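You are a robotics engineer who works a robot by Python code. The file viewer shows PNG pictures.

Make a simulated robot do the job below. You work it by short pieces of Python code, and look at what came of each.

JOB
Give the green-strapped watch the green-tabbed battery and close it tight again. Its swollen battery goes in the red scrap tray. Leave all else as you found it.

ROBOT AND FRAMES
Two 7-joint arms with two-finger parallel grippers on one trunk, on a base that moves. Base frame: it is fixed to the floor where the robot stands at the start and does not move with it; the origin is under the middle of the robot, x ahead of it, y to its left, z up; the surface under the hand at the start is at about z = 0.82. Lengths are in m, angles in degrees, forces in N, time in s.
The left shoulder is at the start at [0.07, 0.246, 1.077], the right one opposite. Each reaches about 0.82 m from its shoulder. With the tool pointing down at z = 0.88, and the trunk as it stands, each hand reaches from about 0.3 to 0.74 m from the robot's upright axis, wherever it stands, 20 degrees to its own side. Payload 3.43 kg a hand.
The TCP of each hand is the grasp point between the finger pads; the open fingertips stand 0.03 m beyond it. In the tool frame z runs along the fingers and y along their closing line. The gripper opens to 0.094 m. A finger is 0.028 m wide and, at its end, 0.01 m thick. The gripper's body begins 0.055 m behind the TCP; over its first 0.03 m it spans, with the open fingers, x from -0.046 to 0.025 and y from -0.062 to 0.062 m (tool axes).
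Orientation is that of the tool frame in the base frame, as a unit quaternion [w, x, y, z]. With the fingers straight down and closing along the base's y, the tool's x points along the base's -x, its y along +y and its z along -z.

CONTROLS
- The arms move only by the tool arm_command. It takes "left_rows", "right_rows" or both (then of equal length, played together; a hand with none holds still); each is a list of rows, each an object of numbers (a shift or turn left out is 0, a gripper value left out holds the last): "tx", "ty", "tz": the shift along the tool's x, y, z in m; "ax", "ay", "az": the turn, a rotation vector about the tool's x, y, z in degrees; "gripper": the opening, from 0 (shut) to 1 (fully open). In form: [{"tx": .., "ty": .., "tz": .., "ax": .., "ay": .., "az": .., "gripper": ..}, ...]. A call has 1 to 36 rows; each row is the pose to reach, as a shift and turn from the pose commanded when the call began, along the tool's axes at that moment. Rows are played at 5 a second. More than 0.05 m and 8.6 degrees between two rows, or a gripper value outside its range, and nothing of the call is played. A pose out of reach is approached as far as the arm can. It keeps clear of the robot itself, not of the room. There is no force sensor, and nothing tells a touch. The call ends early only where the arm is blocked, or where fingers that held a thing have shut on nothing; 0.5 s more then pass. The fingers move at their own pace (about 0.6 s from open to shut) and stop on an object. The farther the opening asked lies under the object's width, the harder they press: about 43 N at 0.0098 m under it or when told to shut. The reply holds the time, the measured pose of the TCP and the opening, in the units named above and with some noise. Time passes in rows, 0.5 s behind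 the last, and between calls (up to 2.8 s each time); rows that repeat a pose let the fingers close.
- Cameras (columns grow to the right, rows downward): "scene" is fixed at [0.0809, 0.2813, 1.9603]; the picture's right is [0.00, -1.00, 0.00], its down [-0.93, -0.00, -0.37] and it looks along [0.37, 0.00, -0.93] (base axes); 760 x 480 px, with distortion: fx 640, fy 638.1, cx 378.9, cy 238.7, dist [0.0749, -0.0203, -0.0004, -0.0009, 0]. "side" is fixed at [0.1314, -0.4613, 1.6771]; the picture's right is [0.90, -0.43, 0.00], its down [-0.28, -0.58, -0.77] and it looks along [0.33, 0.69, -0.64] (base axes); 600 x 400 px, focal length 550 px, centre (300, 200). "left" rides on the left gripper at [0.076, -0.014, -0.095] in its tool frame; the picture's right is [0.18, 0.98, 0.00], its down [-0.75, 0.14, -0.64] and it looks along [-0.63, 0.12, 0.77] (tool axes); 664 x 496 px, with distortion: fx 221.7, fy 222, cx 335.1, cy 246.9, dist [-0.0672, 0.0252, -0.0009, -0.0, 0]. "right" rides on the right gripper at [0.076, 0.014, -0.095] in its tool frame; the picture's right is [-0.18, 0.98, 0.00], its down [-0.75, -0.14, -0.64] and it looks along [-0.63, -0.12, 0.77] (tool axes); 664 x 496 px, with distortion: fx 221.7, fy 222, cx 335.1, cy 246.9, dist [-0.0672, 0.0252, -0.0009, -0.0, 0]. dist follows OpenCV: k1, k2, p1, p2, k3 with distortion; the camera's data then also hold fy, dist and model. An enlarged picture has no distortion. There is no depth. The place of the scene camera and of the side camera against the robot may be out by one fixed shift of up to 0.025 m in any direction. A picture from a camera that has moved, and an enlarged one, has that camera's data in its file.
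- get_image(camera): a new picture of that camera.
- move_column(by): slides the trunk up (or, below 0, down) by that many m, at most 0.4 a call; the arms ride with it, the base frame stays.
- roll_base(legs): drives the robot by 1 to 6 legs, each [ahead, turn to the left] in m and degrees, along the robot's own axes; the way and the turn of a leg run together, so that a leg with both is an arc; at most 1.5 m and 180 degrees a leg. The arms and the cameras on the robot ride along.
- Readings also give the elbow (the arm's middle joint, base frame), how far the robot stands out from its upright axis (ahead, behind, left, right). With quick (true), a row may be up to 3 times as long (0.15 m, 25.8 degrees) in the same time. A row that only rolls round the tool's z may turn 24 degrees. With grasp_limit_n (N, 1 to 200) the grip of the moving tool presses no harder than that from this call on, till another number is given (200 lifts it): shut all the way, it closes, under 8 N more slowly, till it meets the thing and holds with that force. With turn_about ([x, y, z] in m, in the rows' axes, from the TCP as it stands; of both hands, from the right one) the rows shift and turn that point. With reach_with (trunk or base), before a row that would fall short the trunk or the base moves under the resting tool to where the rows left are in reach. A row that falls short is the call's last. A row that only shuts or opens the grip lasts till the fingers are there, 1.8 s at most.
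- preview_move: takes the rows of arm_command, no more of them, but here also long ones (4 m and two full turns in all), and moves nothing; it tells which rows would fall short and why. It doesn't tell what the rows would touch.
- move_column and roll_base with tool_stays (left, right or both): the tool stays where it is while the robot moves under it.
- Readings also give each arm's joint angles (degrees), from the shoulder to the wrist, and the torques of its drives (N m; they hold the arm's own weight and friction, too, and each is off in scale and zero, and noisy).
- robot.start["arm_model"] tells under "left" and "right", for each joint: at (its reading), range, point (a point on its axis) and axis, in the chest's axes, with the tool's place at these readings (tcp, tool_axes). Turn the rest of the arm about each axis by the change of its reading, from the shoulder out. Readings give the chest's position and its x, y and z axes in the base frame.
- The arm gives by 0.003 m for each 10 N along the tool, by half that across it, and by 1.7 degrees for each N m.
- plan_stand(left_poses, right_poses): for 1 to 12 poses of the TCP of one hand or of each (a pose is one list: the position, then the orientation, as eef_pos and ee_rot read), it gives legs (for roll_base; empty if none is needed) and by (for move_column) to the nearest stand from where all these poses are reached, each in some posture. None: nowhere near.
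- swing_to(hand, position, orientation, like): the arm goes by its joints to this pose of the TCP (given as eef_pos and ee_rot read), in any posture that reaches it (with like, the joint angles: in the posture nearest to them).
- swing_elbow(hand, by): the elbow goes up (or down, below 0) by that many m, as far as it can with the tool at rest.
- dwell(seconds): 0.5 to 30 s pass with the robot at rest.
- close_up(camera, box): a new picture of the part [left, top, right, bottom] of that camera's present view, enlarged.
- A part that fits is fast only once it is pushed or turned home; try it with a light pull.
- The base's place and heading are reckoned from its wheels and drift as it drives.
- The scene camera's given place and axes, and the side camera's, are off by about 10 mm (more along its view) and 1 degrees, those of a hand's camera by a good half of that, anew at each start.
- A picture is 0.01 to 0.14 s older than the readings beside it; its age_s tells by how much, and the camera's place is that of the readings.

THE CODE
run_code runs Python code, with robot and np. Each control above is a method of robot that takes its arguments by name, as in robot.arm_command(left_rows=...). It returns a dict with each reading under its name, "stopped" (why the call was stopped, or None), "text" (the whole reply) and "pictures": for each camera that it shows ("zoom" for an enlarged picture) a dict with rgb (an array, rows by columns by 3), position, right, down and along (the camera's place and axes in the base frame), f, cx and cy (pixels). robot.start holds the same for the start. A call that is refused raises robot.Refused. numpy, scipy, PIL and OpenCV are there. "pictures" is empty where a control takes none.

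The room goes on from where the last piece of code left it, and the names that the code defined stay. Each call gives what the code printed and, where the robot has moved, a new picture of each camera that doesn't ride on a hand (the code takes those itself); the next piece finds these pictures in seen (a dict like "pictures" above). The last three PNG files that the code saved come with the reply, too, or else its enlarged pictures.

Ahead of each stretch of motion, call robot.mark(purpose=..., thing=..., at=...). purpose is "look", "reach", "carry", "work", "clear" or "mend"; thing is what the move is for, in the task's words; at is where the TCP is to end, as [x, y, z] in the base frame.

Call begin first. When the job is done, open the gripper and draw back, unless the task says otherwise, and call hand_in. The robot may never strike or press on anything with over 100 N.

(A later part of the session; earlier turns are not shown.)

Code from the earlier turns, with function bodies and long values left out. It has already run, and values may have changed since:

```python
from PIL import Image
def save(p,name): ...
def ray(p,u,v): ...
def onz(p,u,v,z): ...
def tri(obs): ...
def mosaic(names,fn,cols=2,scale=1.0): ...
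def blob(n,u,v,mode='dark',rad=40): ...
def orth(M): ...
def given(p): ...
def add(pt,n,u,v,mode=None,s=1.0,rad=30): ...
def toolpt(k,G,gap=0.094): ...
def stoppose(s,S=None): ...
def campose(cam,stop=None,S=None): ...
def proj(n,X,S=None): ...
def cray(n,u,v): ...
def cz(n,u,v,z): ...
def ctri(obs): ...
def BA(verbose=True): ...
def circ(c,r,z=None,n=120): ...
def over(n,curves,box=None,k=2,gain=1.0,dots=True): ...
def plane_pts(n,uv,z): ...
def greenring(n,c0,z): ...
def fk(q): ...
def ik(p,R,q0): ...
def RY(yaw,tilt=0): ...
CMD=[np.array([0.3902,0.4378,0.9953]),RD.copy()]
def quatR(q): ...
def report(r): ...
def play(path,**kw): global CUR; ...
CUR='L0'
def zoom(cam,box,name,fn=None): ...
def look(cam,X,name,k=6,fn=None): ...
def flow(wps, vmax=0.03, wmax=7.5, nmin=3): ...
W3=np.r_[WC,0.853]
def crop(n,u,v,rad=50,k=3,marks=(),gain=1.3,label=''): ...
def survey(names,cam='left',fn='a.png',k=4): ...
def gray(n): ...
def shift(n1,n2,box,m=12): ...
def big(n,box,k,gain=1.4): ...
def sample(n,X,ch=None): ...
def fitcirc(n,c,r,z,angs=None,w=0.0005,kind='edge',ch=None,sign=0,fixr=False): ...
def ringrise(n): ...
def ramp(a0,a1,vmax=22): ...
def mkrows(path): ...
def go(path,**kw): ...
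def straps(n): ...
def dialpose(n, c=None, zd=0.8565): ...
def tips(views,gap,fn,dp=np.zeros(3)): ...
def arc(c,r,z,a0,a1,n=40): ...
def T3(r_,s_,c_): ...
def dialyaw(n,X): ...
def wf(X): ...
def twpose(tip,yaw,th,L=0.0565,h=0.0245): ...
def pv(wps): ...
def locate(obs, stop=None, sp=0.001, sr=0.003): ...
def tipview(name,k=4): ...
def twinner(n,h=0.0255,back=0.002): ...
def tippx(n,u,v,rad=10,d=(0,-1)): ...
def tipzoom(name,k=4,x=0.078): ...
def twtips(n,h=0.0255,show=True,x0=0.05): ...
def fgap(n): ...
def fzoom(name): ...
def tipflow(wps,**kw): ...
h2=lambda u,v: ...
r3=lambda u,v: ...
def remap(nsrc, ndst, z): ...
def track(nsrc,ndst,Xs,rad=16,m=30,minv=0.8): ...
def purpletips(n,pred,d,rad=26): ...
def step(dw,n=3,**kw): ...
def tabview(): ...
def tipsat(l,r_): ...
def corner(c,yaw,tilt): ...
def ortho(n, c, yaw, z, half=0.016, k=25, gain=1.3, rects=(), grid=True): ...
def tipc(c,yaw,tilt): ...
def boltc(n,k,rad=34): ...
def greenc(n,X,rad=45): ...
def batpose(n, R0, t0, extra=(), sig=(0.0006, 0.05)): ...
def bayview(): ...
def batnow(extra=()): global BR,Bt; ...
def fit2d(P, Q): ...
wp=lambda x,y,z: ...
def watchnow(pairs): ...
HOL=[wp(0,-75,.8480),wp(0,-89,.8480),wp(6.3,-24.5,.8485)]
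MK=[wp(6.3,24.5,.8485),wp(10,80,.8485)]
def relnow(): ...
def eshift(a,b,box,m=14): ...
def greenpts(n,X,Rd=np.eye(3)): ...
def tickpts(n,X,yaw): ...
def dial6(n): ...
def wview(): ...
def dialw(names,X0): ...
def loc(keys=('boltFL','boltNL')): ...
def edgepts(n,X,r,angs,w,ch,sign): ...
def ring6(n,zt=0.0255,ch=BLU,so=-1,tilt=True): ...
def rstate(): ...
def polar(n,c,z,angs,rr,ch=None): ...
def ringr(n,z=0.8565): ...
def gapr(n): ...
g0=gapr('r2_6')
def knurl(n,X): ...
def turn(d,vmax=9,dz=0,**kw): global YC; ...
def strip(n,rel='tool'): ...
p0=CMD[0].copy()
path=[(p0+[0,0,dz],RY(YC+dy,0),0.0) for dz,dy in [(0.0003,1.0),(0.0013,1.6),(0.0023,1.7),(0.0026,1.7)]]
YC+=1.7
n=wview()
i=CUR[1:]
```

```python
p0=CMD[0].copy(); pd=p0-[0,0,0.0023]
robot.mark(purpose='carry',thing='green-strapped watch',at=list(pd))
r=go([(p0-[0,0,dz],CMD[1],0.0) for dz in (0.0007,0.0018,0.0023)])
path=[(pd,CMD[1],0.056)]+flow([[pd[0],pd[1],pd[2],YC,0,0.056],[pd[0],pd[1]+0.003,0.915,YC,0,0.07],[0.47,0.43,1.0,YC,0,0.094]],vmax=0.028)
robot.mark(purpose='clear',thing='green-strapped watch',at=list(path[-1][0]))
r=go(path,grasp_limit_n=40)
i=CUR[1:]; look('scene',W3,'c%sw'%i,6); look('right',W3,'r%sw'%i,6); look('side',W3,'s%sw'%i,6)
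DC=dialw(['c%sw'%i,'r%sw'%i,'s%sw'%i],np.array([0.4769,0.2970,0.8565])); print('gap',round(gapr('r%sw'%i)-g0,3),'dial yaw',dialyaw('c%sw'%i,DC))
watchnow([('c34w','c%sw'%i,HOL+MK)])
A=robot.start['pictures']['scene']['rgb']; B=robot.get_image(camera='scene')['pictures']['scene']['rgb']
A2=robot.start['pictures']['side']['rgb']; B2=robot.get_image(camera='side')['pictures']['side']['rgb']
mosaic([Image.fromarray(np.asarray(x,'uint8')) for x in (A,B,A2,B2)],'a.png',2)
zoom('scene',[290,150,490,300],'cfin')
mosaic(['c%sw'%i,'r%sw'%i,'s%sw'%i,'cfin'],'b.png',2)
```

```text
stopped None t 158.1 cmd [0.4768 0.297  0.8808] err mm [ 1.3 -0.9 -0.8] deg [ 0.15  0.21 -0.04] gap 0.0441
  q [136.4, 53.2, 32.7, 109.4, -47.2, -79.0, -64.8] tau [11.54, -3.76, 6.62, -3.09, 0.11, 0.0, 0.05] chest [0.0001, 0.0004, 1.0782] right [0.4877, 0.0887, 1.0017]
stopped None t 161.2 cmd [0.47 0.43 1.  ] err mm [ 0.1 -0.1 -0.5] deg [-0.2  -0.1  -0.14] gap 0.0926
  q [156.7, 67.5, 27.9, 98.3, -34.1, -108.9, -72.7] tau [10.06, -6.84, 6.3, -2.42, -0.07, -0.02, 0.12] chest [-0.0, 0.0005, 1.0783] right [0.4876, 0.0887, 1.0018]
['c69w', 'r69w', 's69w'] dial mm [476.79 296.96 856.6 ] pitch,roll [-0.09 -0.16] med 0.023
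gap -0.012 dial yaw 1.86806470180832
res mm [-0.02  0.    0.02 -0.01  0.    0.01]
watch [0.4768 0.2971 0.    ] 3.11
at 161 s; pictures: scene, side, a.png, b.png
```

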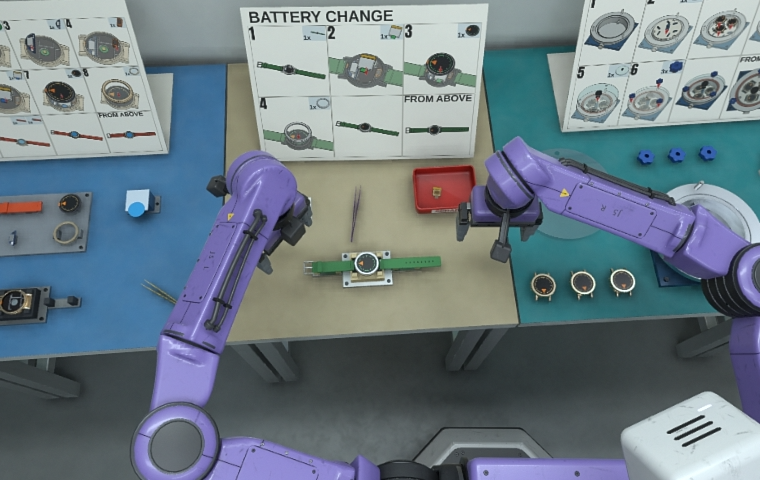

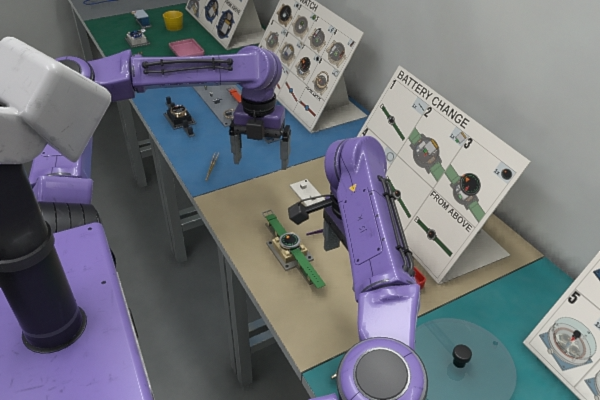

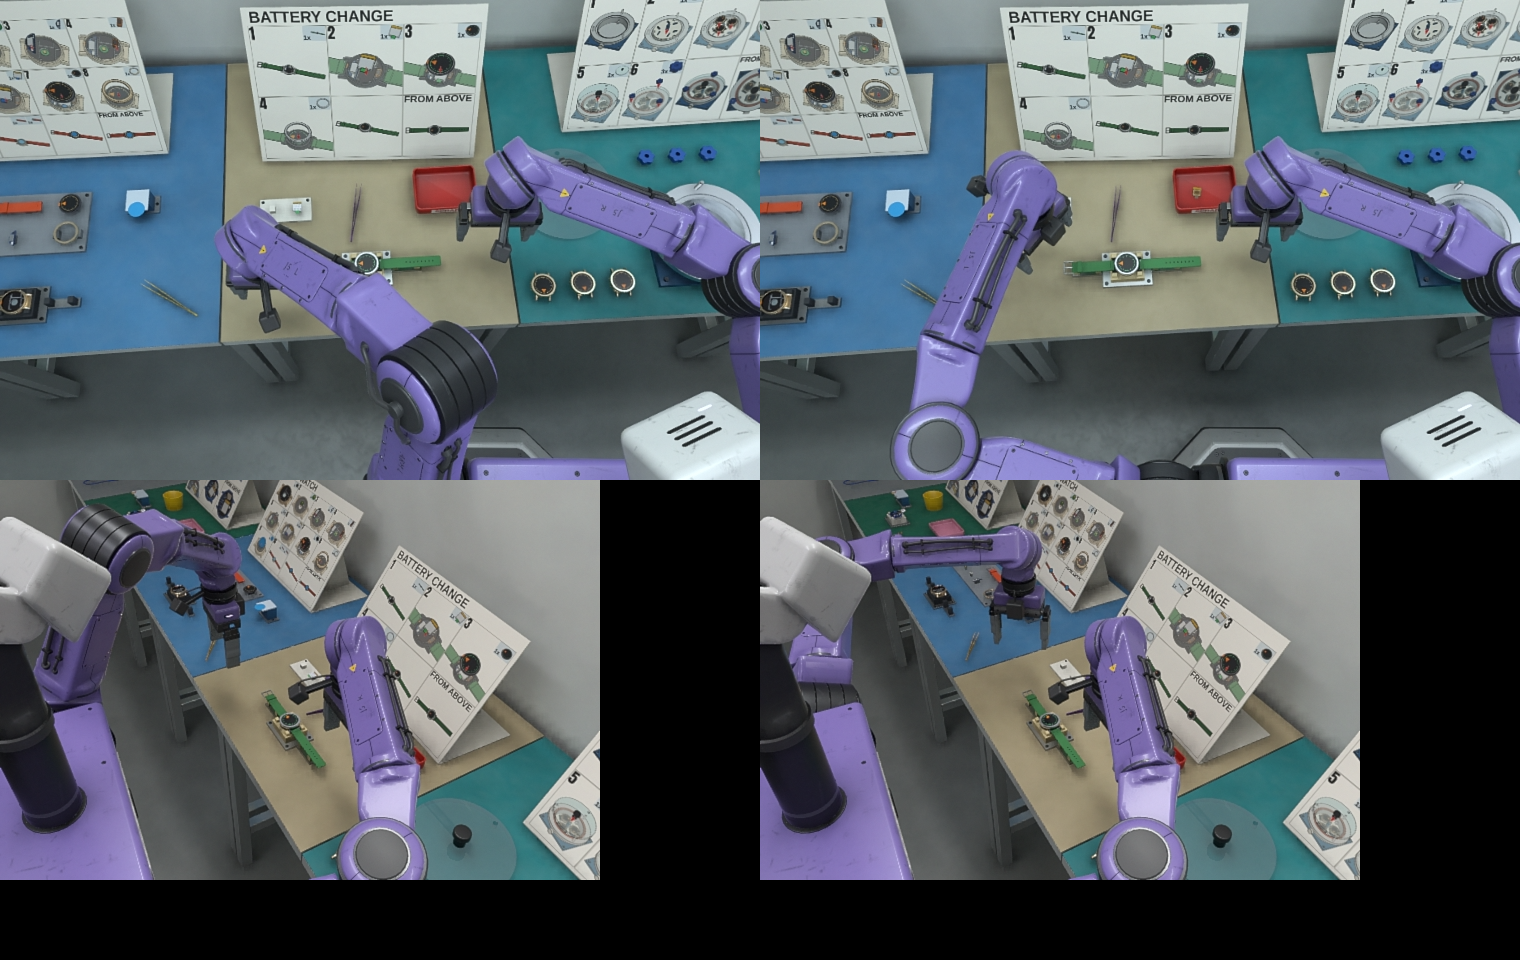

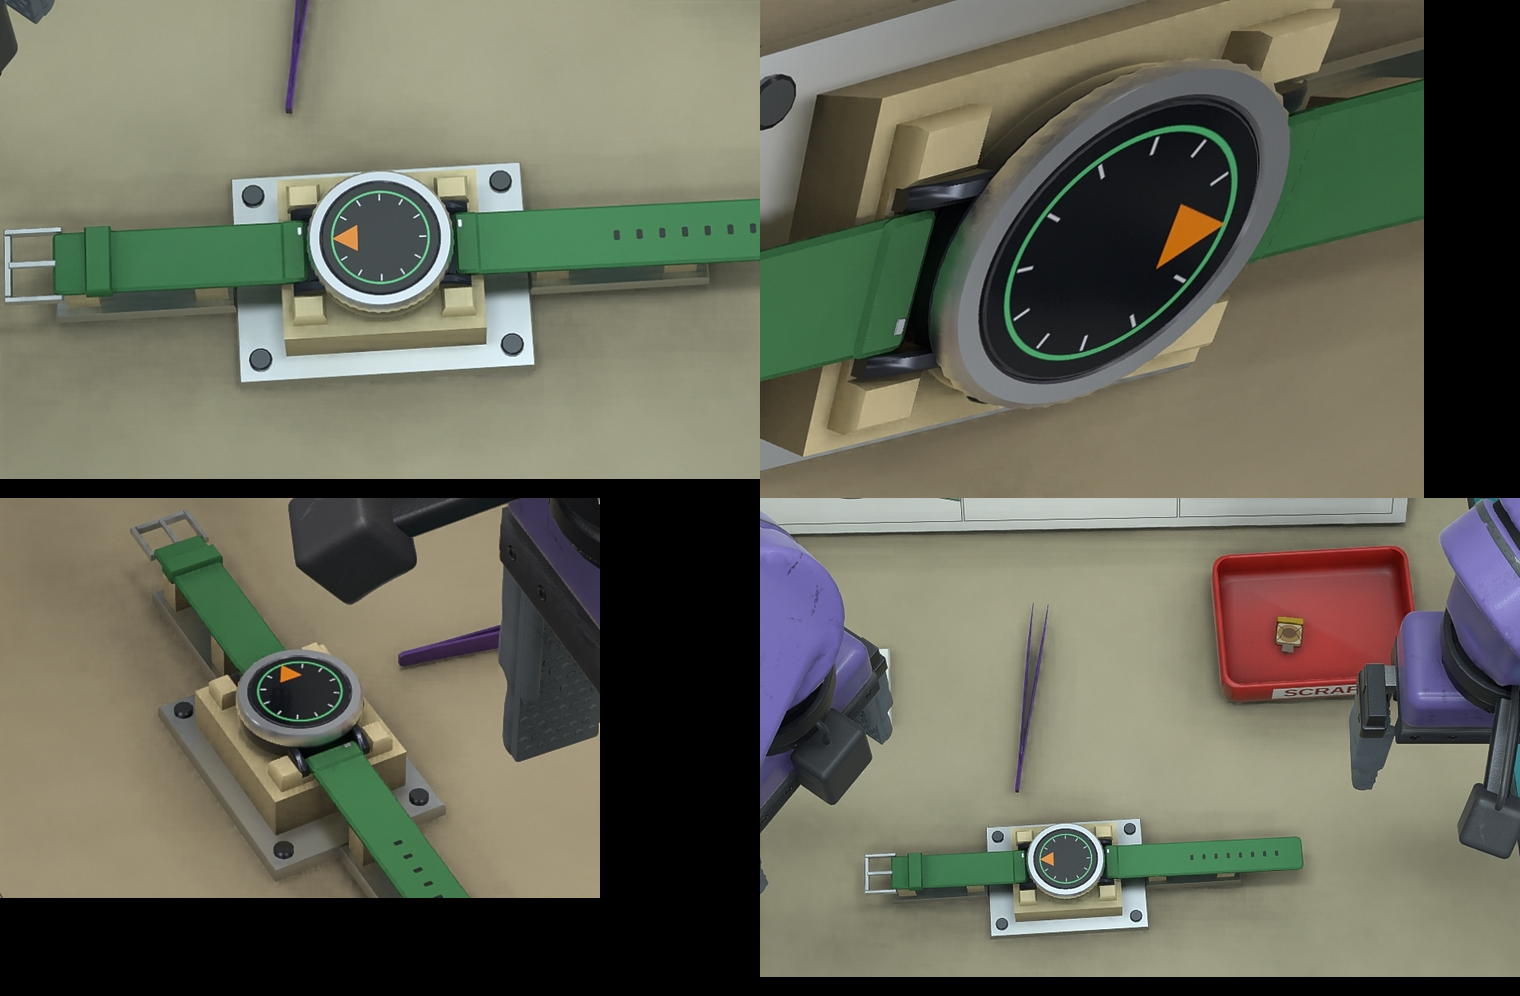

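Request:
hand_in()

```text
Handed in.
```

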